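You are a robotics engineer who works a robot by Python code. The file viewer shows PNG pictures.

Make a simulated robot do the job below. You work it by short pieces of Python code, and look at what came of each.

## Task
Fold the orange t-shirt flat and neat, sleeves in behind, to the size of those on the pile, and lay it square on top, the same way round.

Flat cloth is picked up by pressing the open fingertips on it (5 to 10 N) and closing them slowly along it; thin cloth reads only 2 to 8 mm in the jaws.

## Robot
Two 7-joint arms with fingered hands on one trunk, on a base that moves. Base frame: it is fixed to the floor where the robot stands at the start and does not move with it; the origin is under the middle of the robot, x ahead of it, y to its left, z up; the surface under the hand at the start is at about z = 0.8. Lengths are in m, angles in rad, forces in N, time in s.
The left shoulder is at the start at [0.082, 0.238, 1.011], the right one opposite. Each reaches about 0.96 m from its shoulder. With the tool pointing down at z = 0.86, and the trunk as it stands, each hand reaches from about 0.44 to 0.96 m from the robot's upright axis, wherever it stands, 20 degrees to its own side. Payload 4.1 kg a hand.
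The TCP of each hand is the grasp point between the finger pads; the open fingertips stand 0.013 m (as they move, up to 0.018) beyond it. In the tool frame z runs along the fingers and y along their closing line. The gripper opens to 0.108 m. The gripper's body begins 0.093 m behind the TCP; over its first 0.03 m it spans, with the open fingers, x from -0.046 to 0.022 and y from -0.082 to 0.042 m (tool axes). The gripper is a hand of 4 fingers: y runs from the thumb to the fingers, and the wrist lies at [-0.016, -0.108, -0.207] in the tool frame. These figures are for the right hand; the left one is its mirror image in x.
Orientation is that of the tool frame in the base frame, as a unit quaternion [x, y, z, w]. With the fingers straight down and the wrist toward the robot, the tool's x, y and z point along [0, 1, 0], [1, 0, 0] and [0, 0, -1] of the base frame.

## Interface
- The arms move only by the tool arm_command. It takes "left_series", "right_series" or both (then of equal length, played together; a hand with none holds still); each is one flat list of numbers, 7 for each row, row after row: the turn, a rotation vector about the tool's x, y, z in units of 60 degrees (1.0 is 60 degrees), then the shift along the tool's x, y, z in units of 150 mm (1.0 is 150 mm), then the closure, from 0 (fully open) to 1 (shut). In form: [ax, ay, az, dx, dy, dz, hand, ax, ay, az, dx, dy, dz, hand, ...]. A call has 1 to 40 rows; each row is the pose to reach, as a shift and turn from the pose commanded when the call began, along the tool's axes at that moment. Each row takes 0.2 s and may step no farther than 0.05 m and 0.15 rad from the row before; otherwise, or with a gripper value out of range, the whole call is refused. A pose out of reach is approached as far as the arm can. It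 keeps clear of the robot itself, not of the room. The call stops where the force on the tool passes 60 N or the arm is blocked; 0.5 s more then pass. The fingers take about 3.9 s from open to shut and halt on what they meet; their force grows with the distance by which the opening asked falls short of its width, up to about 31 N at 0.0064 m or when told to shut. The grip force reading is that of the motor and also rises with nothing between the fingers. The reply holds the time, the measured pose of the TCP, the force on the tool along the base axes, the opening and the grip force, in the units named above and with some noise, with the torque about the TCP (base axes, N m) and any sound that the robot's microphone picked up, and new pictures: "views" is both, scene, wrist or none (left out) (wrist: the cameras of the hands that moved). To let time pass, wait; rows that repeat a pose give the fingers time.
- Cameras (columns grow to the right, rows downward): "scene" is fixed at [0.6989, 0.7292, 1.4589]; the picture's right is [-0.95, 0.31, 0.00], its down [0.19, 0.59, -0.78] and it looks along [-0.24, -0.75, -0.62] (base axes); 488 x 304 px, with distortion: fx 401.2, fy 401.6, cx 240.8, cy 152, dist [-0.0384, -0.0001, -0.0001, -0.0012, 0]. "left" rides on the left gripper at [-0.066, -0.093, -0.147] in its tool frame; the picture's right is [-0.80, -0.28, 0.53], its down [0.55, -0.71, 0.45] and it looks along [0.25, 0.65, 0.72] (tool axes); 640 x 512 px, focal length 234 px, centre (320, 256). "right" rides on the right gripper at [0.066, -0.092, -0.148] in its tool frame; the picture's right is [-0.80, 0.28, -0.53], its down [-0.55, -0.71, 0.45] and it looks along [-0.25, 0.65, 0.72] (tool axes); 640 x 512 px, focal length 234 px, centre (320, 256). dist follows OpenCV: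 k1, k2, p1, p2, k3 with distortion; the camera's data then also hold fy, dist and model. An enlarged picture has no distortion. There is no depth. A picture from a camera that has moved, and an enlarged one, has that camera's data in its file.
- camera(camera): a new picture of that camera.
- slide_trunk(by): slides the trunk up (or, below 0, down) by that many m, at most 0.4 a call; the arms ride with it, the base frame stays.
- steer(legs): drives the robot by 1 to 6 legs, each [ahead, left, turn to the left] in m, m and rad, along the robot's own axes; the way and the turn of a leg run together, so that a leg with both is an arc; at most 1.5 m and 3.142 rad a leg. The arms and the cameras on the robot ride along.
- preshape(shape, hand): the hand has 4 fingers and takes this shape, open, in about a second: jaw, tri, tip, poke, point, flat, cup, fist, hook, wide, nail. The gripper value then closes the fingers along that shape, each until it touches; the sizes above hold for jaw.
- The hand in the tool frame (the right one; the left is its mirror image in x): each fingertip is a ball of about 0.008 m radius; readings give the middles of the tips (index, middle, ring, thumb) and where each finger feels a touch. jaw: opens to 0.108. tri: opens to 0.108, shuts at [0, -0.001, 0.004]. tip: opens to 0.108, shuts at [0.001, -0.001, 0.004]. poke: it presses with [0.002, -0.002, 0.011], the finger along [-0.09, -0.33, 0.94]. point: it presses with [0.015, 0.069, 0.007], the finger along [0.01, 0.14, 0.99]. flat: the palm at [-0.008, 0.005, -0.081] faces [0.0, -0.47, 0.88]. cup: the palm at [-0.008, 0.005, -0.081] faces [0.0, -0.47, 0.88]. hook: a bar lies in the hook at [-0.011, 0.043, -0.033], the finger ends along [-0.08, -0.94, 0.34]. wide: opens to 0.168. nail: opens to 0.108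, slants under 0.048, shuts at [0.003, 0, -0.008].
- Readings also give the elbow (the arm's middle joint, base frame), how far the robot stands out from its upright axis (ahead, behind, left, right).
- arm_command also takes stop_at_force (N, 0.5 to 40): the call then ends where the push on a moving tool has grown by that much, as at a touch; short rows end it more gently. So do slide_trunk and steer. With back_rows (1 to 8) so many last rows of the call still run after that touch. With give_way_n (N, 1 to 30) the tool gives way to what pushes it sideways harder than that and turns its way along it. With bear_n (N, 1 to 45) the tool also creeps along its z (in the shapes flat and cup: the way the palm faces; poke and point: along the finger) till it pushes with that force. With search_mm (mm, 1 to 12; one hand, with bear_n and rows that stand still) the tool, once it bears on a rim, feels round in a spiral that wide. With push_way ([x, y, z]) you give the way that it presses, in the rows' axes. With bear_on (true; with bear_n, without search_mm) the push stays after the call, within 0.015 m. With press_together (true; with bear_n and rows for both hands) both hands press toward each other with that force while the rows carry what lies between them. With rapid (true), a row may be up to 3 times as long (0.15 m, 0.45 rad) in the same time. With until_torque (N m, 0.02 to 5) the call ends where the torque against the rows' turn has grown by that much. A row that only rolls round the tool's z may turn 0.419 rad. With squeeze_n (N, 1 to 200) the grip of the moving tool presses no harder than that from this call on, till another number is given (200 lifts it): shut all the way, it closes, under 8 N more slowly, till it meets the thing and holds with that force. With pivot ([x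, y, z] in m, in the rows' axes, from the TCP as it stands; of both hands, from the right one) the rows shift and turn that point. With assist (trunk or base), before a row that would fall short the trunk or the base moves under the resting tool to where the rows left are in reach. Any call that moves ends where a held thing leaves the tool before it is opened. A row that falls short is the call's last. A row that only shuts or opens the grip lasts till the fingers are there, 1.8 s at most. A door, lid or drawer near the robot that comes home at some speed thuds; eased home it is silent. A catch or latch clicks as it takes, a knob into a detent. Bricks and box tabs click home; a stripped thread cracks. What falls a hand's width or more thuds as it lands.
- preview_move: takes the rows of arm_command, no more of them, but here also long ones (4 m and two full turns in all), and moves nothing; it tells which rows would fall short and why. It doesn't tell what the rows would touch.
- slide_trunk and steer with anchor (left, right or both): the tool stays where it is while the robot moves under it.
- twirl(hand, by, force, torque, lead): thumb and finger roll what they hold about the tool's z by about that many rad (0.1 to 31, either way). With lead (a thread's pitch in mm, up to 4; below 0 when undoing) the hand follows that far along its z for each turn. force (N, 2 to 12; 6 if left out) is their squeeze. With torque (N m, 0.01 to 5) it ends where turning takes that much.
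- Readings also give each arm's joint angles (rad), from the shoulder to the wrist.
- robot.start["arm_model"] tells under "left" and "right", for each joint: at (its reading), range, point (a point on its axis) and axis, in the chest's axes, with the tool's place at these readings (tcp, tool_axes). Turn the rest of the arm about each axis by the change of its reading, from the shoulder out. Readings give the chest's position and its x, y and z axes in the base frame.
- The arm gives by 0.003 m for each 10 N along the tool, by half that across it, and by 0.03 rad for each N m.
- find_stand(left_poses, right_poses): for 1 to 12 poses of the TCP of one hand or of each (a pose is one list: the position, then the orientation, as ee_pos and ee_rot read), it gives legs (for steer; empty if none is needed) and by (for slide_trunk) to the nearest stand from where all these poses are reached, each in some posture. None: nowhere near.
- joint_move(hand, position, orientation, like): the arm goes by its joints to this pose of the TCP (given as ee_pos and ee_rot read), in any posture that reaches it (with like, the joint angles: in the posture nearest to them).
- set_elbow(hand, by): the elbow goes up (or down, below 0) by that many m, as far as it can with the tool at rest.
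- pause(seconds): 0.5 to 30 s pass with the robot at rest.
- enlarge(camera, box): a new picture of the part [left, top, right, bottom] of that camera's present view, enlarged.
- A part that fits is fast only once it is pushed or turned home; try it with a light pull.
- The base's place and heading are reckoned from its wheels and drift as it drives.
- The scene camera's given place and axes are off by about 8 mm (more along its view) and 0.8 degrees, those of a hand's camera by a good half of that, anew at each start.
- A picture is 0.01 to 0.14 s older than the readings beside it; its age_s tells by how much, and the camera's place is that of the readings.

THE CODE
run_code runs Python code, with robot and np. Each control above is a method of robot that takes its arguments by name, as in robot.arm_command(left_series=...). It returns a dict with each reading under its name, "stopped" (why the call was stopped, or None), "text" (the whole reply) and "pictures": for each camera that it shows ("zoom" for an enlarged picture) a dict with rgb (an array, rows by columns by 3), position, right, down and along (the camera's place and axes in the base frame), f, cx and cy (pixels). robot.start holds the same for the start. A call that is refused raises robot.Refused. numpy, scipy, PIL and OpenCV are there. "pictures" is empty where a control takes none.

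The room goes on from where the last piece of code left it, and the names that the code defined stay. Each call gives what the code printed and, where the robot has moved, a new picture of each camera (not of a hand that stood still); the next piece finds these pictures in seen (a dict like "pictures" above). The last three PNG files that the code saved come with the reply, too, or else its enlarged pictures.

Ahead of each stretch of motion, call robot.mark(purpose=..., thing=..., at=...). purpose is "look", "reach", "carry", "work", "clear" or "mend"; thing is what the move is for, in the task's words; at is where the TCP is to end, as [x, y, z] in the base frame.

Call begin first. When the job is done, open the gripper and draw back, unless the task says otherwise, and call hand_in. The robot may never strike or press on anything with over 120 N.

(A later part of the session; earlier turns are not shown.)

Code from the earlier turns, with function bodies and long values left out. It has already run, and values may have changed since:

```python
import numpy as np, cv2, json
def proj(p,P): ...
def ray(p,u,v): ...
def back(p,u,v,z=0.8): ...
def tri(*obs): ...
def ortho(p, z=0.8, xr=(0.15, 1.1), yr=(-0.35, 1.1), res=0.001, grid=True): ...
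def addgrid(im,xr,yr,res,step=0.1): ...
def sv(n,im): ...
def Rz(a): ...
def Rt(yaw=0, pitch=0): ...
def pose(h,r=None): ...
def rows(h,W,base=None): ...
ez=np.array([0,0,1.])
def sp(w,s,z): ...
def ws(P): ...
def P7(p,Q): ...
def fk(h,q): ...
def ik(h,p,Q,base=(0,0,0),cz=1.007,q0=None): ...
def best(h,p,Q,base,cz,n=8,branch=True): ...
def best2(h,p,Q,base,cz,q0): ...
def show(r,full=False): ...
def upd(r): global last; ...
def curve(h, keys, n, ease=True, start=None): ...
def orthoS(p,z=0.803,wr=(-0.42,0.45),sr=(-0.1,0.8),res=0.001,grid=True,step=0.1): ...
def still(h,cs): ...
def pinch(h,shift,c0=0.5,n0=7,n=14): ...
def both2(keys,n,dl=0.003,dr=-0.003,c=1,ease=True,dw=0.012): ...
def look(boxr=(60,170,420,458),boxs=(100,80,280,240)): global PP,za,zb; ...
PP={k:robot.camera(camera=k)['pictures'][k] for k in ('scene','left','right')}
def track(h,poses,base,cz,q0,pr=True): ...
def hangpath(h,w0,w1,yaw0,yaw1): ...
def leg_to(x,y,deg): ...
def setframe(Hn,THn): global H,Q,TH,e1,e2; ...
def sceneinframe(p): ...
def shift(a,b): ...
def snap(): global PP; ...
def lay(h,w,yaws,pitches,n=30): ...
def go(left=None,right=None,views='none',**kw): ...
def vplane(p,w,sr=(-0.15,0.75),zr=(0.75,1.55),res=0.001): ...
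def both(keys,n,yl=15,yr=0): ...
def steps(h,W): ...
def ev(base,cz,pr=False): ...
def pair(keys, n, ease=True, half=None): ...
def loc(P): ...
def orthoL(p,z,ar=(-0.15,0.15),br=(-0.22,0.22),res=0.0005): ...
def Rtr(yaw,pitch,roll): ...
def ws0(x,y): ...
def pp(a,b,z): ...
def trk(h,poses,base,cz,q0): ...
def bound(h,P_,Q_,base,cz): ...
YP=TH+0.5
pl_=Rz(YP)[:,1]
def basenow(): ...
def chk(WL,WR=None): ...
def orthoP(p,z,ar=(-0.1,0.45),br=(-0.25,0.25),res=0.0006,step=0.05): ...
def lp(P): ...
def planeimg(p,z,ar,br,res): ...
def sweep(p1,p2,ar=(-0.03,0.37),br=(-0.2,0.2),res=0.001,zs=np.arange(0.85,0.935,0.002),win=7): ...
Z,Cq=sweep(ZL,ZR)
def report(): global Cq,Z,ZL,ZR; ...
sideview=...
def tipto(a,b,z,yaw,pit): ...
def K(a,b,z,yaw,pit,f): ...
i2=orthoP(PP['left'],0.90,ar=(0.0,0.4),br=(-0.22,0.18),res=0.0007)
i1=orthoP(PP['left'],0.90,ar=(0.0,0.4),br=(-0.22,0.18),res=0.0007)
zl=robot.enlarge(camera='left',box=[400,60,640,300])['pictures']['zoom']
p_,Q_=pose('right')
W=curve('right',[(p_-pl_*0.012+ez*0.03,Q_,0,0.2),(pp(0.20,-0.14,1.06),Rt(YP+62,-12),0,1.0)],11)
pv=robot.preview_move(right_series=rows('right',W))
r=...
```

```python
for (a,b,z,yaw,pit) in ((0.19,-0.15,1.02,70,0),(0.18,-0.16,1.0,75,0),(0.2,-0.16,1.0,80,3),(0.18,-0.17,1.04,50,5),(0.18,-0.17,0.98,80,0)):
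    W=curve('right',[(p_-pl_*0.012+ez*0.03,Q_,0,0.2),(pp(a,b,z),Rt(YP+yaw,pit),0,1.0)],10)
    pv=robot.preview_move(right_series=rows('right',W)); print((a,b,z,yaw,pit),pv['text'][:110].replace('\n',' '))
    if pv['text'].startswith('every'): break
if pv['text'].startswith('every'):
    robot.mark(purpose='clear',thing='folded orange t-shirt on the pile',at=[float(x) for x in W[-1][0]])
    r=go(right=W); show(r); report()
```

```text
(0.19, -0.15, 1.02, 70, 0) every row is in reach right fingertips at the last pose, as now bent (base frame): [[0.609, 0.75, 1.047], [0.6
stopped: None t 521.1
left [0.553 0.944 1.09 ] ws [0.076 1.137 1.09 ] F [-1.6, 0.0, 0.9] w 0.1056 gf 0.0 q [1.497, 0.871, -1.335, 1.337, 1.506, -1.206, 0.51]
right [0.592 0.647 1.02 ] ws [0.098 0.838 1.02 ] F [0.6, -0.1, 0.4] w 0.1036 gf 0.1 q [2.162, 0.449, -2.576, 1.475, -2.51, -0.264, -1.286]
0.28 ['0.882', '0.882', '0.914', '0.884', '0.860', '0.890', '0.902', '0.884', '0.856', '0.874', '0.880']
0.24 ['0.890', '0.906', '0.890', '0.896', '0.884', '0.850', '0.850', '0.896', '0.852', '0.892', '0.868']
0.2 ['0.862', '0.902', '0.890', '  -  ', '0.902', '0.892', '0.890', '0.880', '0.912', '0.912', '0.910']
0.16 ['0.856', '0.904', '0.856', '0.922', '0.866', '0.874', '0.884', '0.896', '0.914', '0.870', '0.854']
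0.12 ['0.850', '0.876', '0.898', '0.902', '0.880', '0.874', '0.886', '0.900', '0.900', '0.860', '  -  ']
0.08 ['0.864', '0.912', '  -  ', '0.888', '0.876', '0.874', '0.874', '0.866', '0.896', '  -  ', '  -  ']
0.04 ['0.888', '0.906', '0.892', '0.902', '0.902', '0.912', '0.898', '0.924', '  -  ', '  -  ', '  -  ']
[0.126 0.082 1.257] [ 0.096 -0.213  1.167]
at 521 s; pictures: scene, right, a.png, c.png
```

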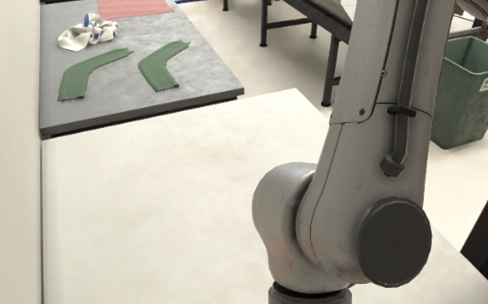

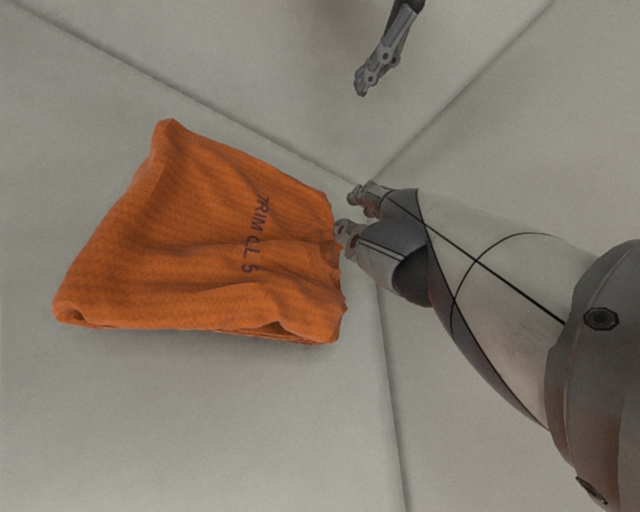

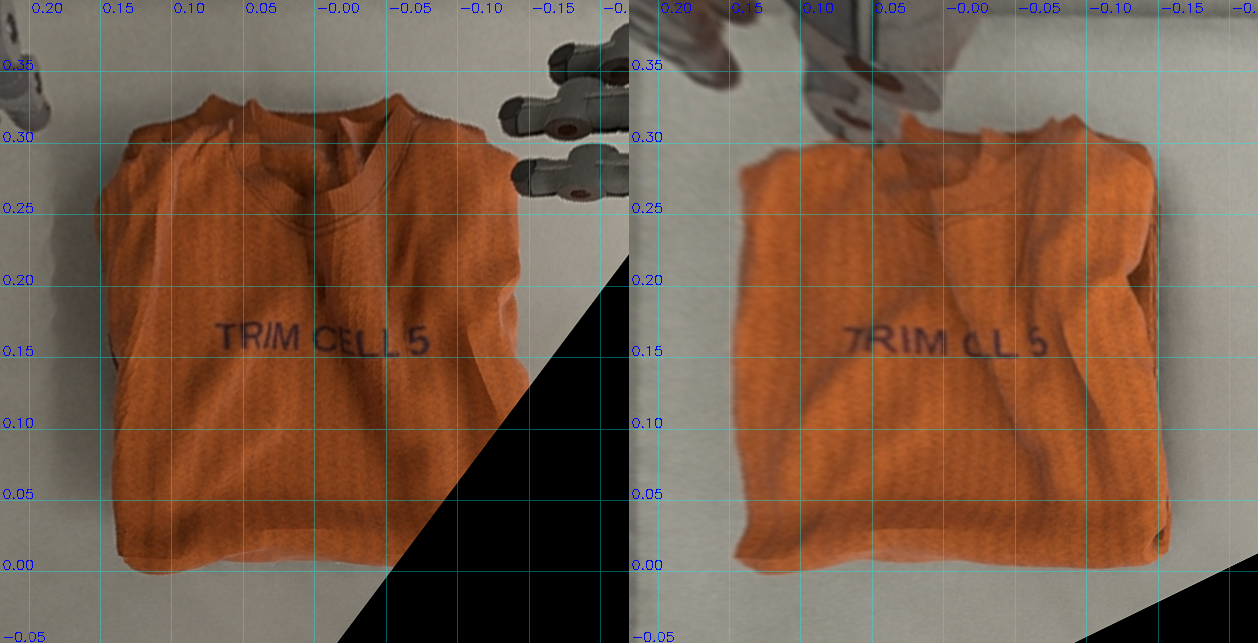

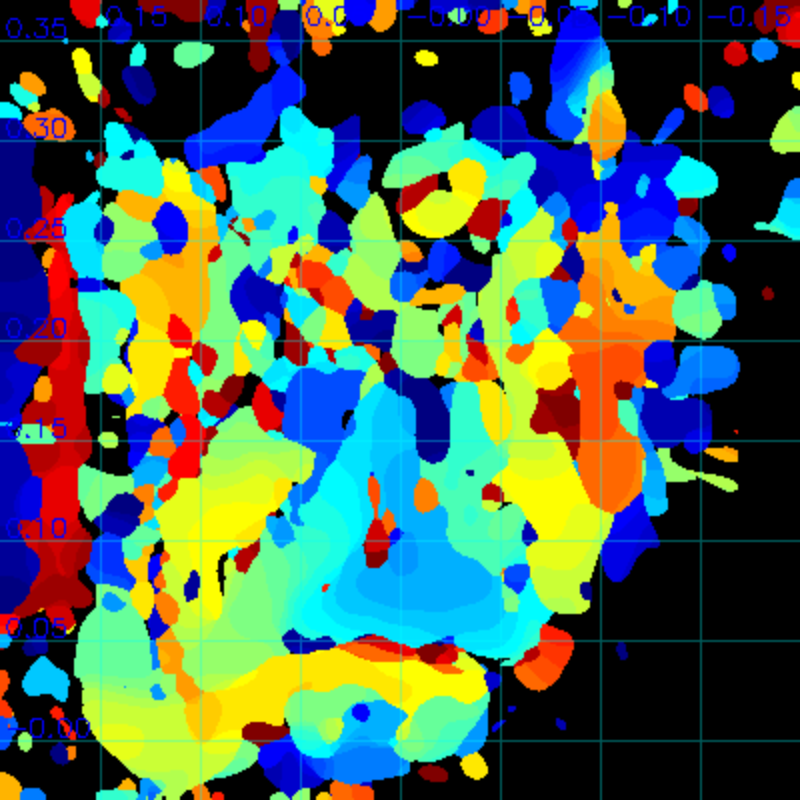

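```python
robot.mark(purpose='work',thing='orange t-shirt, smooth the wrinkle below the collar',at=[float(x) for x in tipto(0.238,-0.10,0.892,78,8)[0]])
W=curve('right',[K(0.238,-0.055,0.94,78,7,0.68),K(0.238,-0.058,0.893,78,8,1.0)],10); print(steps('right',W))
pv=robot.preview_move(right_series=rows('right',W)); print(pv['text'][:100])
r=go(right=W); show(r)
W=curve('right',[K(0.24,-0.092,0.892,78,8,1.0)],6,ease=False)
r=go(right=W); show(r); snap()
sv('a',orthoP(PP['left'],0.895,ar=(-0.03,0.37),br=(-0.22,0.18),res=0.0006))
zl=robot.enlarge(camera='left',box=[400,60,640,300])['pictures']['zoom']; sv('b',cv2.resize(zl['rgb'],None,fx=1.6,fy=1.6,interpolation=cv2.INTER_CUBIC))
```

```text
(np.float64(0.021), 0.034)
every row is in reach
right fingertips at the last pose, as now bent (base frame): [[0.608, 0.733, 0
stopped: None t 523.7
left [0.553 0.944 1.09 ] ws [0.076 1.137 1.09 ] F [-0.3, 0.4, 1.8] w 0.1056 gf 0.1 q [1.497, 0.871, -1.335, 1.34, 1.504, -1.206, 0.51]
right [0.606 0.633 0.857] ws [0.113 0.823 0.857] F [0.3, 0.3, 1.0] w 0.1036 gf 0.0 q [1.649, 0.599, -2.231, 1.292, -2.592, -0.197, -1.77]
stopped: None t 525.1
left [0.553 0.944 1.09 ] ws [0.076 1.137 1.09 ] F [-0.2, 0.3, 2.0] w 0.1056 gf 0.1 q [1.497, 0.871, -1.335, 1.339, 1.504, -1.206, 0.51]
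right [0.61  0.6   0.856] ws [0.115 0.79  0.856] F [0.4, 1.6, -0.1] w 0.1036 gf 0.1 q [1.641, 0.668, -2.231, 1.344, -2.599, -0.197, -1.806]
at 525 s; pictures: scene, right, a.png, b.png
```

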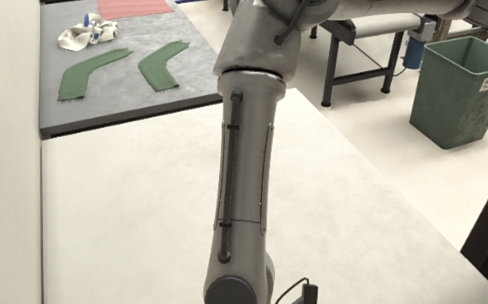

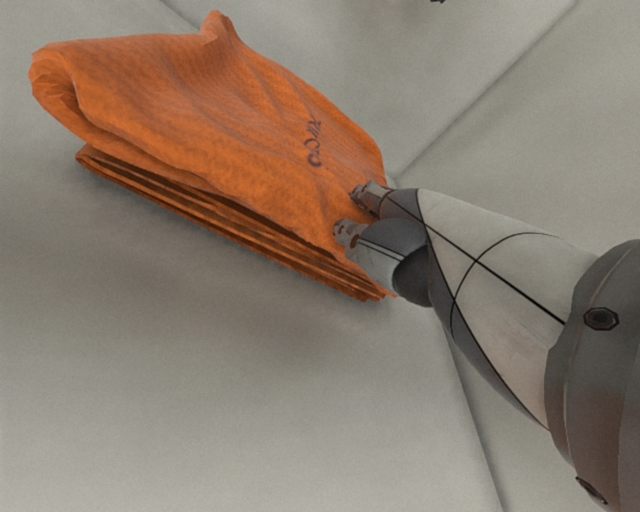

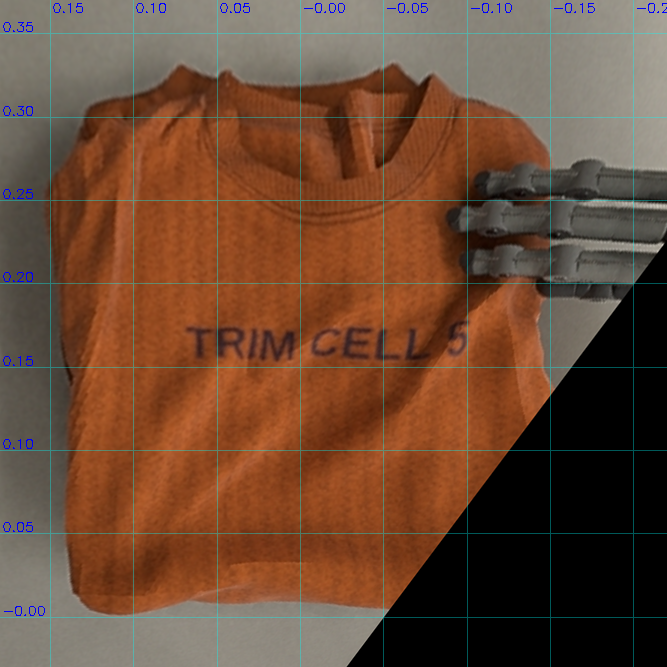

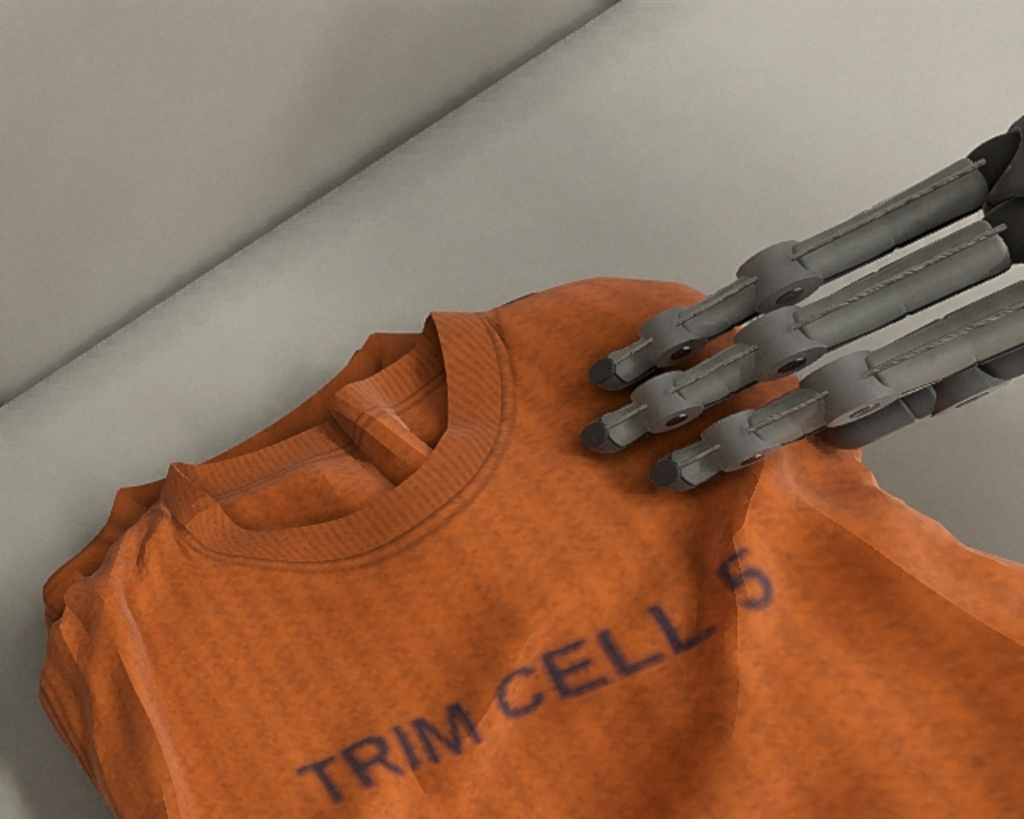

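```python
robot.mark(purpose='clear',thing='folded orange t-shirt on the pile',at=[float(x) for x in pp(0.17,-0.19,1.09)])
p_,Q_=pose('right')
W=curve('right',[(p_+ez*0.05,Q_,0,0.2),(pp(0.18,-0.2,1.0),Rt(YP+42,0),0,0.6),(pp(0.17,-0.19,1.09),Rt(YP,-16),0,1.0)],20); print(steps('right',W))
pv=robot.preview_move(right_series=rows('right',W)); print(pv['text'][:300])
if pv['text'].startswith('every'):
    r=go(right=W); show(r); report()
    ZL=robot.enlarge(camera='left',box=[330,110,640,450])['pictures']['zoom']; sv('b',cv2.resize(ZL['rgb'],None,fx=1.8,fy=1.8,interpolation=cv2.INTER_CUBIC))
```

```text
(np.float64(0.015), 0.118)
every row is in reach
right fingertips at the last pose, as now bent (base frame): [[0.682, 0.623, 1.086], [0.692, 0.599, 1.077], [0.686, 0.576, 1.085], [0.634, 0.621, 1.103]]
stopped: None t 530.0
left [0.553 0.944 1.09 ] ws [0.076 1.137 1.09 ] F [-0.7, -0.3, 2.1] w 0.1056 gf 0.1 q [1.497, 0.871, -1.335, 1.339, 1.506, -1.206, 0.51]
right [0.575 0.604 1.09 ] ws [0.08  0.795 1.09 ] F [0.9, 1.1, -1.1] w 0.1036 gf 0.1 q [2.089, 0.728, -2.204, 1.468, -1.208, 0.918, -1.836]
0.28 ['0.866', '0.904', '0.896', '0.888', '0.884', '0.892', '0.896', '0.888', '0.896', '0.854', '0.882']
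0.24 ['0.876', '0.910', '0.894', '0.890', '0.890', '0.896', '0.906', '0.900', '0.902', '0.910', '0.908']
0.2 ['0.904', '0.910', '0.896', '0.888', '0.886', '0.892', '0.906', '0.900', '0.906', '0.912', '0.930']
0.16 ['  -  ', '0.910', '0.896', '0.896', '0.890', '0.894', '0.898', '0.902', '0.912', '0.916', '0.884']
0.12 ['  -  ', '0.858', '0.902', '0.892', '0.886', '0.882', '0.904', '0.906', '0.906', '0.890', '  -  ']
0.08 ['  -  ', '  -  ', '  -  ', '0.892', '0.884', '0.880', '0.886', '0.892', '0.918', '  -  ', '  -  ']
0.04 ['  -  ', '  -  ', '  -  ', '  -  ', '  -  ', '0.906', '0.866', '0.870', '  -  ', '  -  ', '  -  ']
[0.126 0.082 1.257] [ 0.122 -0.126  1.256]
at 530 s; pictures: scene, right, a.png, c.png, b.png
```

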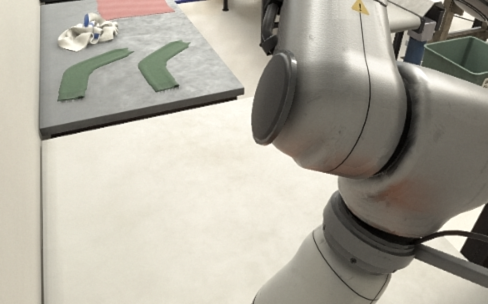

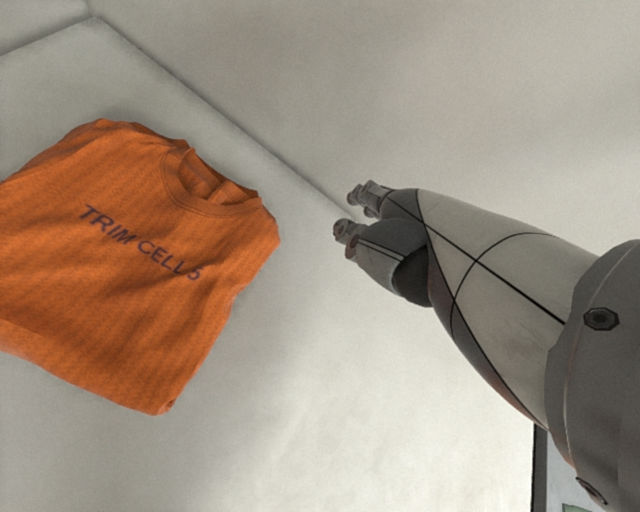

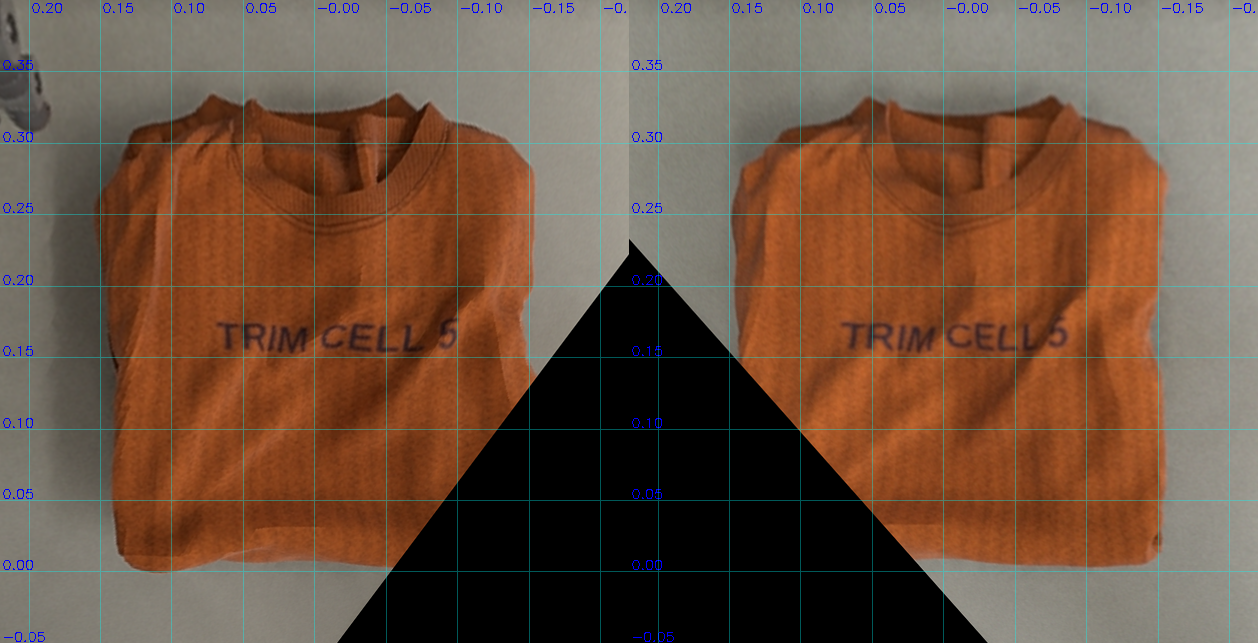

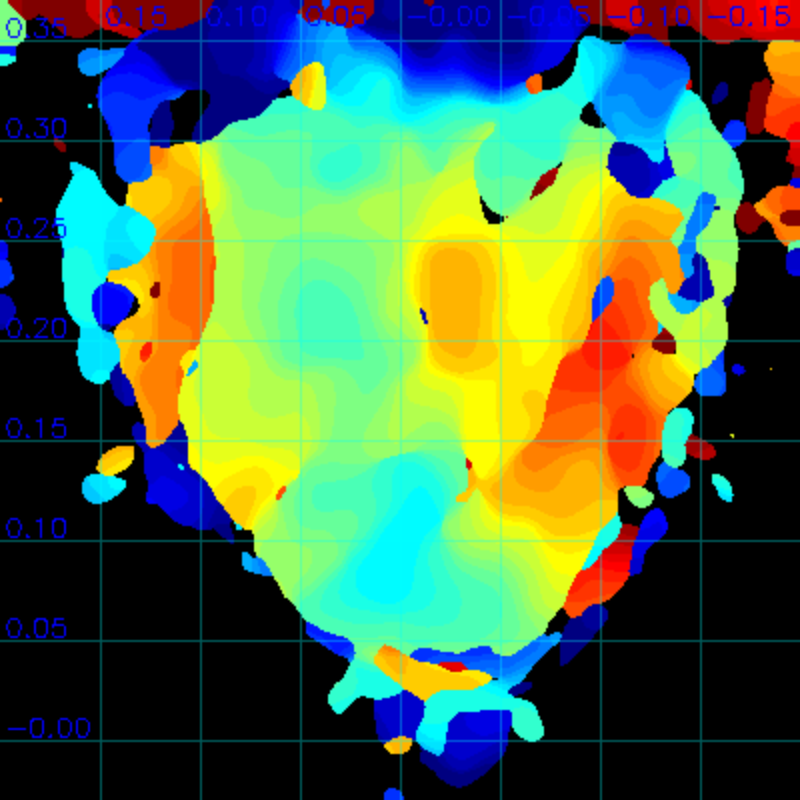

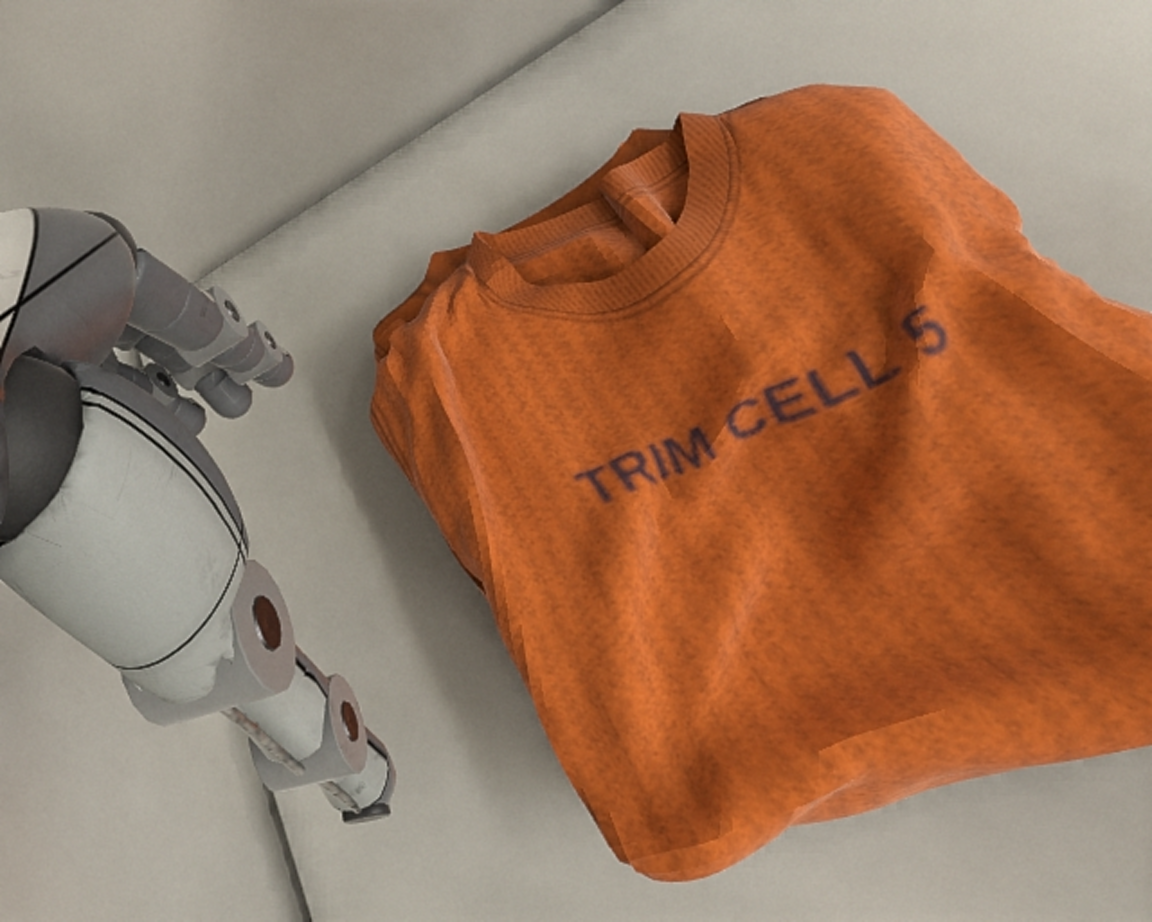

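```python
Z0,C0_=Z.copy(),Cq.copy()
robot.mark(purpose='work',thing='orange t-shirt, pat the right side flat',at=[float(x) for x in tipto(0.19,-0.105,0.882,0,3)[0]])
W=curve('right',[K(0.225,-0.045,0.95,0,0,0.72),K(0.225,-0.035,0.915,0,3,1.0)],12); print(steps('right',W))
pv=robot.preview_move(right_series=rows('right',W)); print(pv['text'][:100])
B_,cz=basenow()
print('hand gap',min(np.linalg.norm(w[0]-pose('left')[0]) for w in W))
if pv['text'].startswith('every'):
    r=go(right=W); show(r)
    r=go(right=curve('right',[K(0.225,-0.035,0.879,0,3,1.0)],5),stop_at_force=7); show(r)
    r=go(right=curve('right',[K(0.22,-0.04,0.925,0,3,0.45),K(0.195,-0.095,0.928,0,3,1.0)],7)); 
    r=go(right=curve('right',[K(0.195,-0.097,0.880,0,3,1.0)],6),stop_at_force=7); show(r)
    snap(); sv('a',orthoP(PP['left'],0.895,ar=(-0.03,0.37),br=(-0.22,0.18),res=0.0006))
```

```text
(np.float64(0.035), 0.041)
every row is in reach
right fingertips at the last pose, as now bent (base frame): [[0.609, 0.788, 0
hand gap 0.24481361292717863
stopped: None t 532.9
left [0.553 0.945 1.09 ] ws [0.076 1.137 1.09 ] F [-1.1, 0.6, 1.7] w 0.1056 gf 0.0 q [1.499, 0.869, -1.335, 1.339, 1.506, -1.208, 0.51]
right [0.507 0.768 0.888] ws [0.021 0.964 0.888] F [-0.4, 0.1, 1.4] w 0.1036 gf 0.1 q [1.794, 0.108, -2.082, 1.159, -1.831, 1.035, -1.134]
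stopped: None t 534.8
left [0.553 0.945 1.09 ] ws [0.075 1.137 1.09 ] F [-1.0, -1.0, 3.0] w 0.1056 gf 0.0 q [1.499, 0.871, -1.335, 1.339, 1.506, -1.21, 0.51]
right [0.507 0.769 0.853] ws [0.02  0.964 0.853] F [-0.2, -0.2, 1.2] w 0.1036 gf 0.0 q [1.705, 0.087, -2.049, 1.098, -1.901, 1.052, -1.138]
stopped: None t 539.0
left [0.553 0.945 1.09 ] ws [0.075 1.137 1.09 ] F [0.5, -0.1, 1.7] w 0.1056 gf 0.0 q [1.499, 0.869, -1.335, 1.337, 1.506, -1.208, 0.51]
right [0.481 0.705 0.854] ws [-0.009  0.901  0.854] F [0.8, -0.1, 4.1] w 0.1036 gf 0.1 q [1.721, 0.204, -2.037, 1.412, -2.049, 1.133, -0.932]
at 539 s; pictures: scene, right, a.png
```

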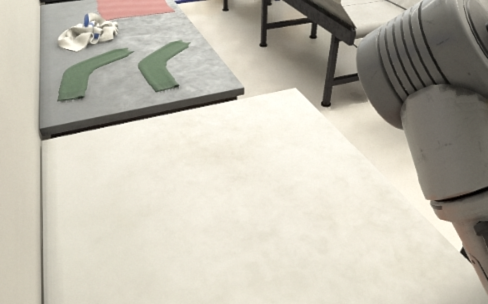

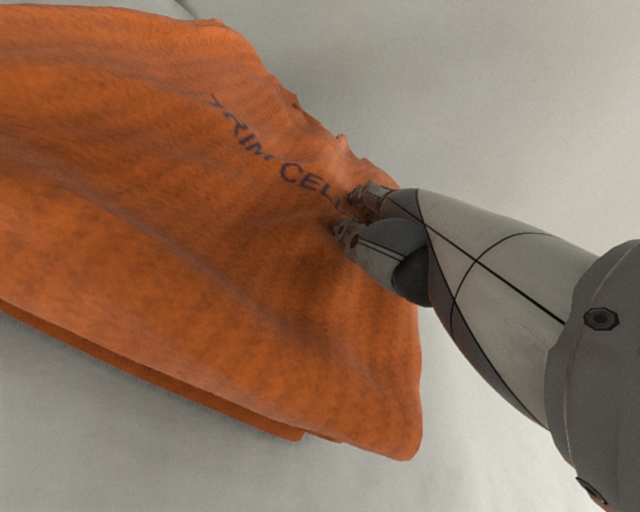

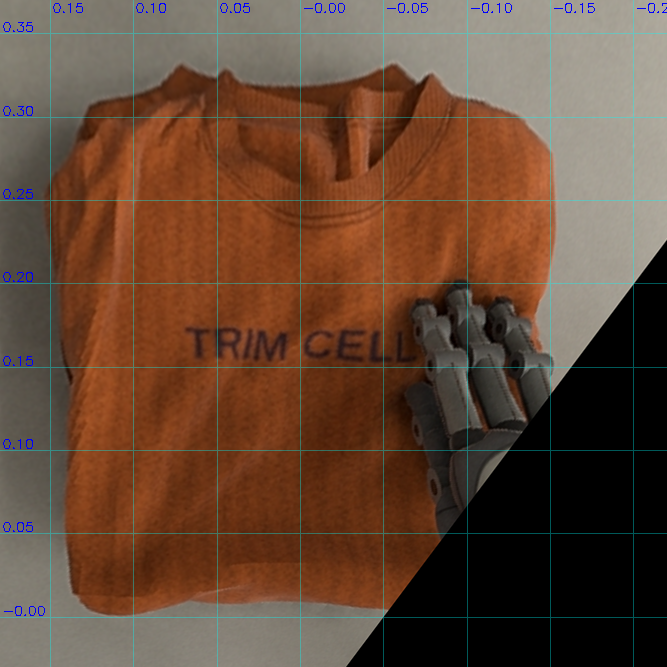

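```python
print(pose('right'), pose('left'))
```

```text
(array([0.481, 0.705, 0.854]), array([[-0.063,  0.996,  0.059],
       [ 0.998,  0.064, -0.001],
       [-0.005,  0.059, -0.998]])) (array([0.553, 0.945, 1.09 ]), array([[-0.142,  0.953, -0.269],
       [ 0.99 ,  0.135, -0.044],
       [-0.006, -0.273, -0.962]]))
at 539 s; pictures: none, as the robot has not moved
```

```python
p,Q=pose('right')
tgt=pp(0.17,-0.19,1.09)
W=curve('right',[(p+0.07*ez,Q,0,0.3),(tgt,Rt(YP,-16),0,1.0)],14)
for w in W: print(np.round(lp(w[0]),3))
print(robot.preview_move(right_series=rows('right',W))['text'])
```

```text
[ 0.083 -0.084  0.864]
[ 0.083 -0.084  0.877]
[ 0.083 -0.084  0.893]
[ 0.083 -0.084  0.91 ]
[ 0.083 -0.085  0.93 ]
[ 0.085 -0.088  0.95 ]
[ 0.091 -0.095  0.971]
[ 0.1   -0.106  0.992]
[ 0.111 -0.119  1.013]
[ 0.124 -0.134  1.032]
[ 0.137 -0.15   1.05 ]
[ 0.15  -0.166  1.066]
[ 0.161 -0.179  1.08 ]
[ 0.17 -0.19  1.09]
every row is in reach
right fingertips at the last pose, as now bent (base frame): [[0.683, 0.623, 1.085], [0.694, 0.6, 1.077], [0.686, 0.576, 1.084], [0.635, 0.622, 1.102]]
at 539 s; pictures: scene
```

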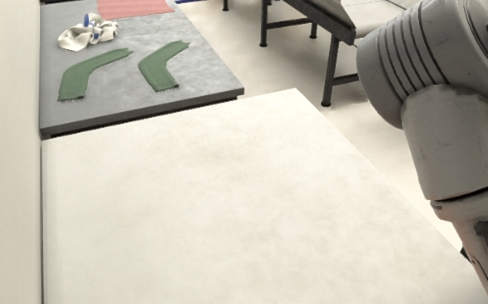

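```python
robot.mark(purpose='clear',thing='orange t-shirt on the pile',at=list(map(float,tgt)))
r=go(right=W)
print(r['stopped'],pose('right')[0])
report()
```

```text
None [0.576 0.604 1.089]
0.28 ['0.866', '0.904', '0.896', '0.890', '0.884', '0.892', '0.896', '0.886', '0.898', '0.854', '0.882']
0.24 ['0.878', '0.910', '0.894', '0.890', '0.888', '0.896', '0.898', '0.894', '0.906', '0.908', '0.904']
0.2 ['0.906', '0.910', '0.896', '0.888', '0.886', '0.888', '0.902', '0.898', '0.904', '0.908', '0.906']
0.16 ['  -  ', '0.910', '0.896', '0.896', '0.890', '0.890', '0.900', '0.900', '0.902', '0.910', '0.868']
0.12 ['  -  ', '0.858', '0.902', '0.914', '0.886', '0.882', '0.902', '0.900', '0.902', '0.888', '  -  ']
0.08 ['  -  ', '  -  ', '  -  ', '0.892', '0.884', '0.880', '0.884', '0.894', '0.878', '  -  ', '  -  ']
0.04 ['  -  ', '  -  ', '  -  ', '  -  ', '  -  ', '0.906', '0.892', '0.870', '  -  ', '  -  ', '  -  ']
[0.126 0.082 1.257] [ 0.124 -0.126  1.255]
at 542 s; pictures: scene, right, a.png, c.png
```

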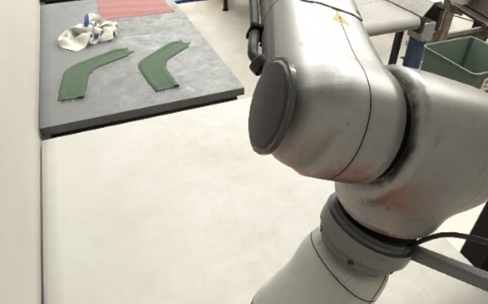

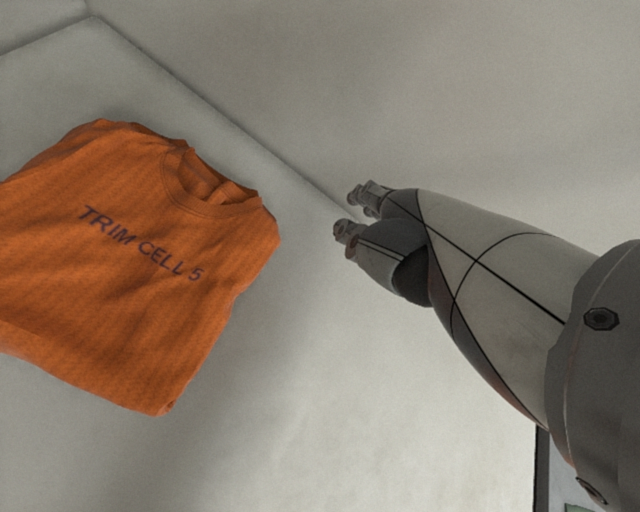

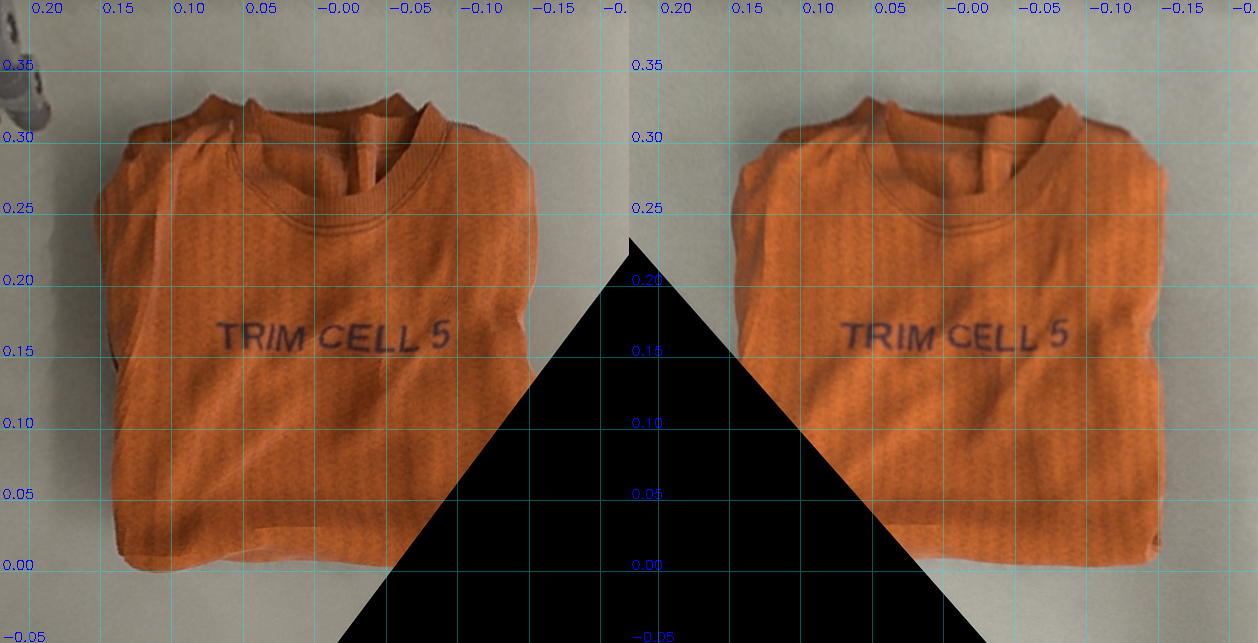

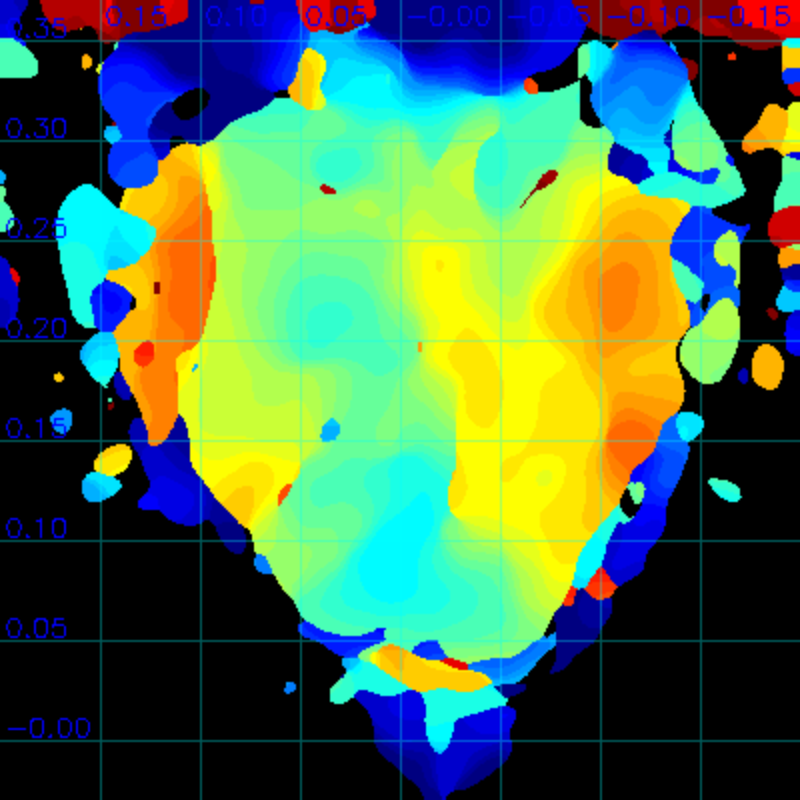

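```python
hd=0.435
back=-0.15*np.array([np.cos(hd),np.sin(hd),0])
robot.mark(purpose='clear',thing='orange t-shirt on the pile',at=list(map(float,pose('right')[0]+back)))
r=upd(robot.steer(legs=[[-0.15,0,0]]))
print(r['text'][:1500])
snap()
sv('a',np.hstack([PP['left']['rgb'],PP['right']['rgb']]))
```

```text
t: 544.5
left_ee_pos: [0.4171, 0.878, 1.0896]
left_ee_rot: [0.65, 0.747, -0.105, -0.088]
left_wrist_force: [-1.9, -0.4, 1.4]
left_moment: [0.07, -0.2, 0.03]
left_grip_width: 0.1056
left_grasp_force: 0.1
left_shape: jaw
left_fingertips: [[-0.0088, 0.0619, 0.0037], [0.0095, 0.0612, 0.0039], [0.026, 0.0622, 0.001], [0.0076, -0.0606, 0.002]]
left_joint angles: [1.499, 0.869, -1.335, 1.335, 1.506, -1.208, 0.508]
left_elbow: [0.018, 0.903, 1.317]
right_ee_pos: [0.4398, 0.5379, 1.0885]
right_ee_rot: [0.678, 0.721, -0.103, -0.099]
right_wrist_force: [-0.2, 0.0, 0.6]
right_moment: [0.24, -0.14, -0.13]
right_grip_width: 0.1036
right_grasp_force: 0.1
right_shape: flat
right_fingertips: [[0.0134, 0.1045, -0.0267], [-0.011, 0.116, -0.021], [-0.0352, 0.1053, -0.0261], [0.0138, 0.0532, -0.0306]]
right_joint angles: [1.869, 0.812, -1.82, 1.45, -1.478, 1.169, -1.777]
right_elbow: [0.336, 0.205, 1.426]
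trunk travel left (down, up): [-0.768, 0.172]
robot x, y, heading: [-0.1983, 0.3555, 0.432]
stands out: [0.87, 0.29, 0.49, 0.44]
chest position: [-0.1948, 0.3528, 1.2607]
chest axes: [[0.9078, 0.4193, -0.0053], [-0.4193, 0.9078, -0.0004], [0.0046, 0.0026, 1.0]]
stops so far: 1
at 544 s; pictures: scene, right, left, a.png
```

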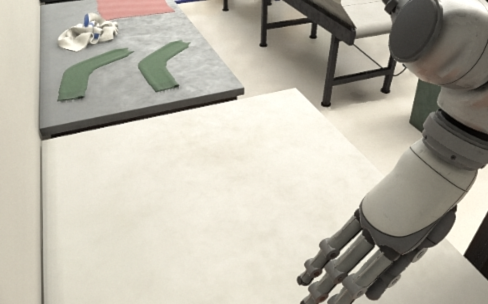

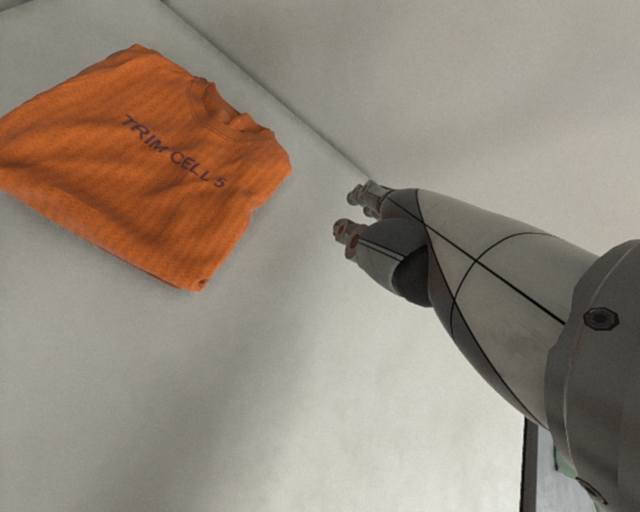

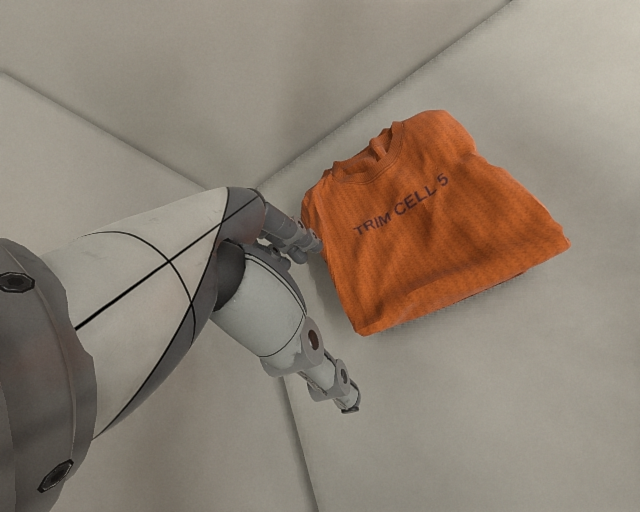

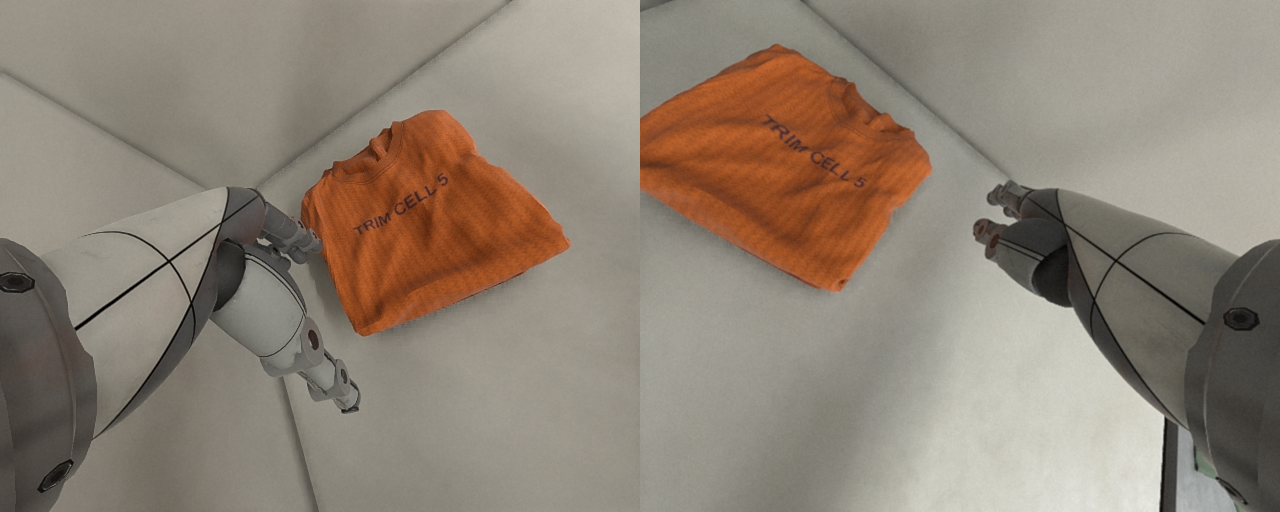

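Request:
hand_in()

```text
Handed in.
```

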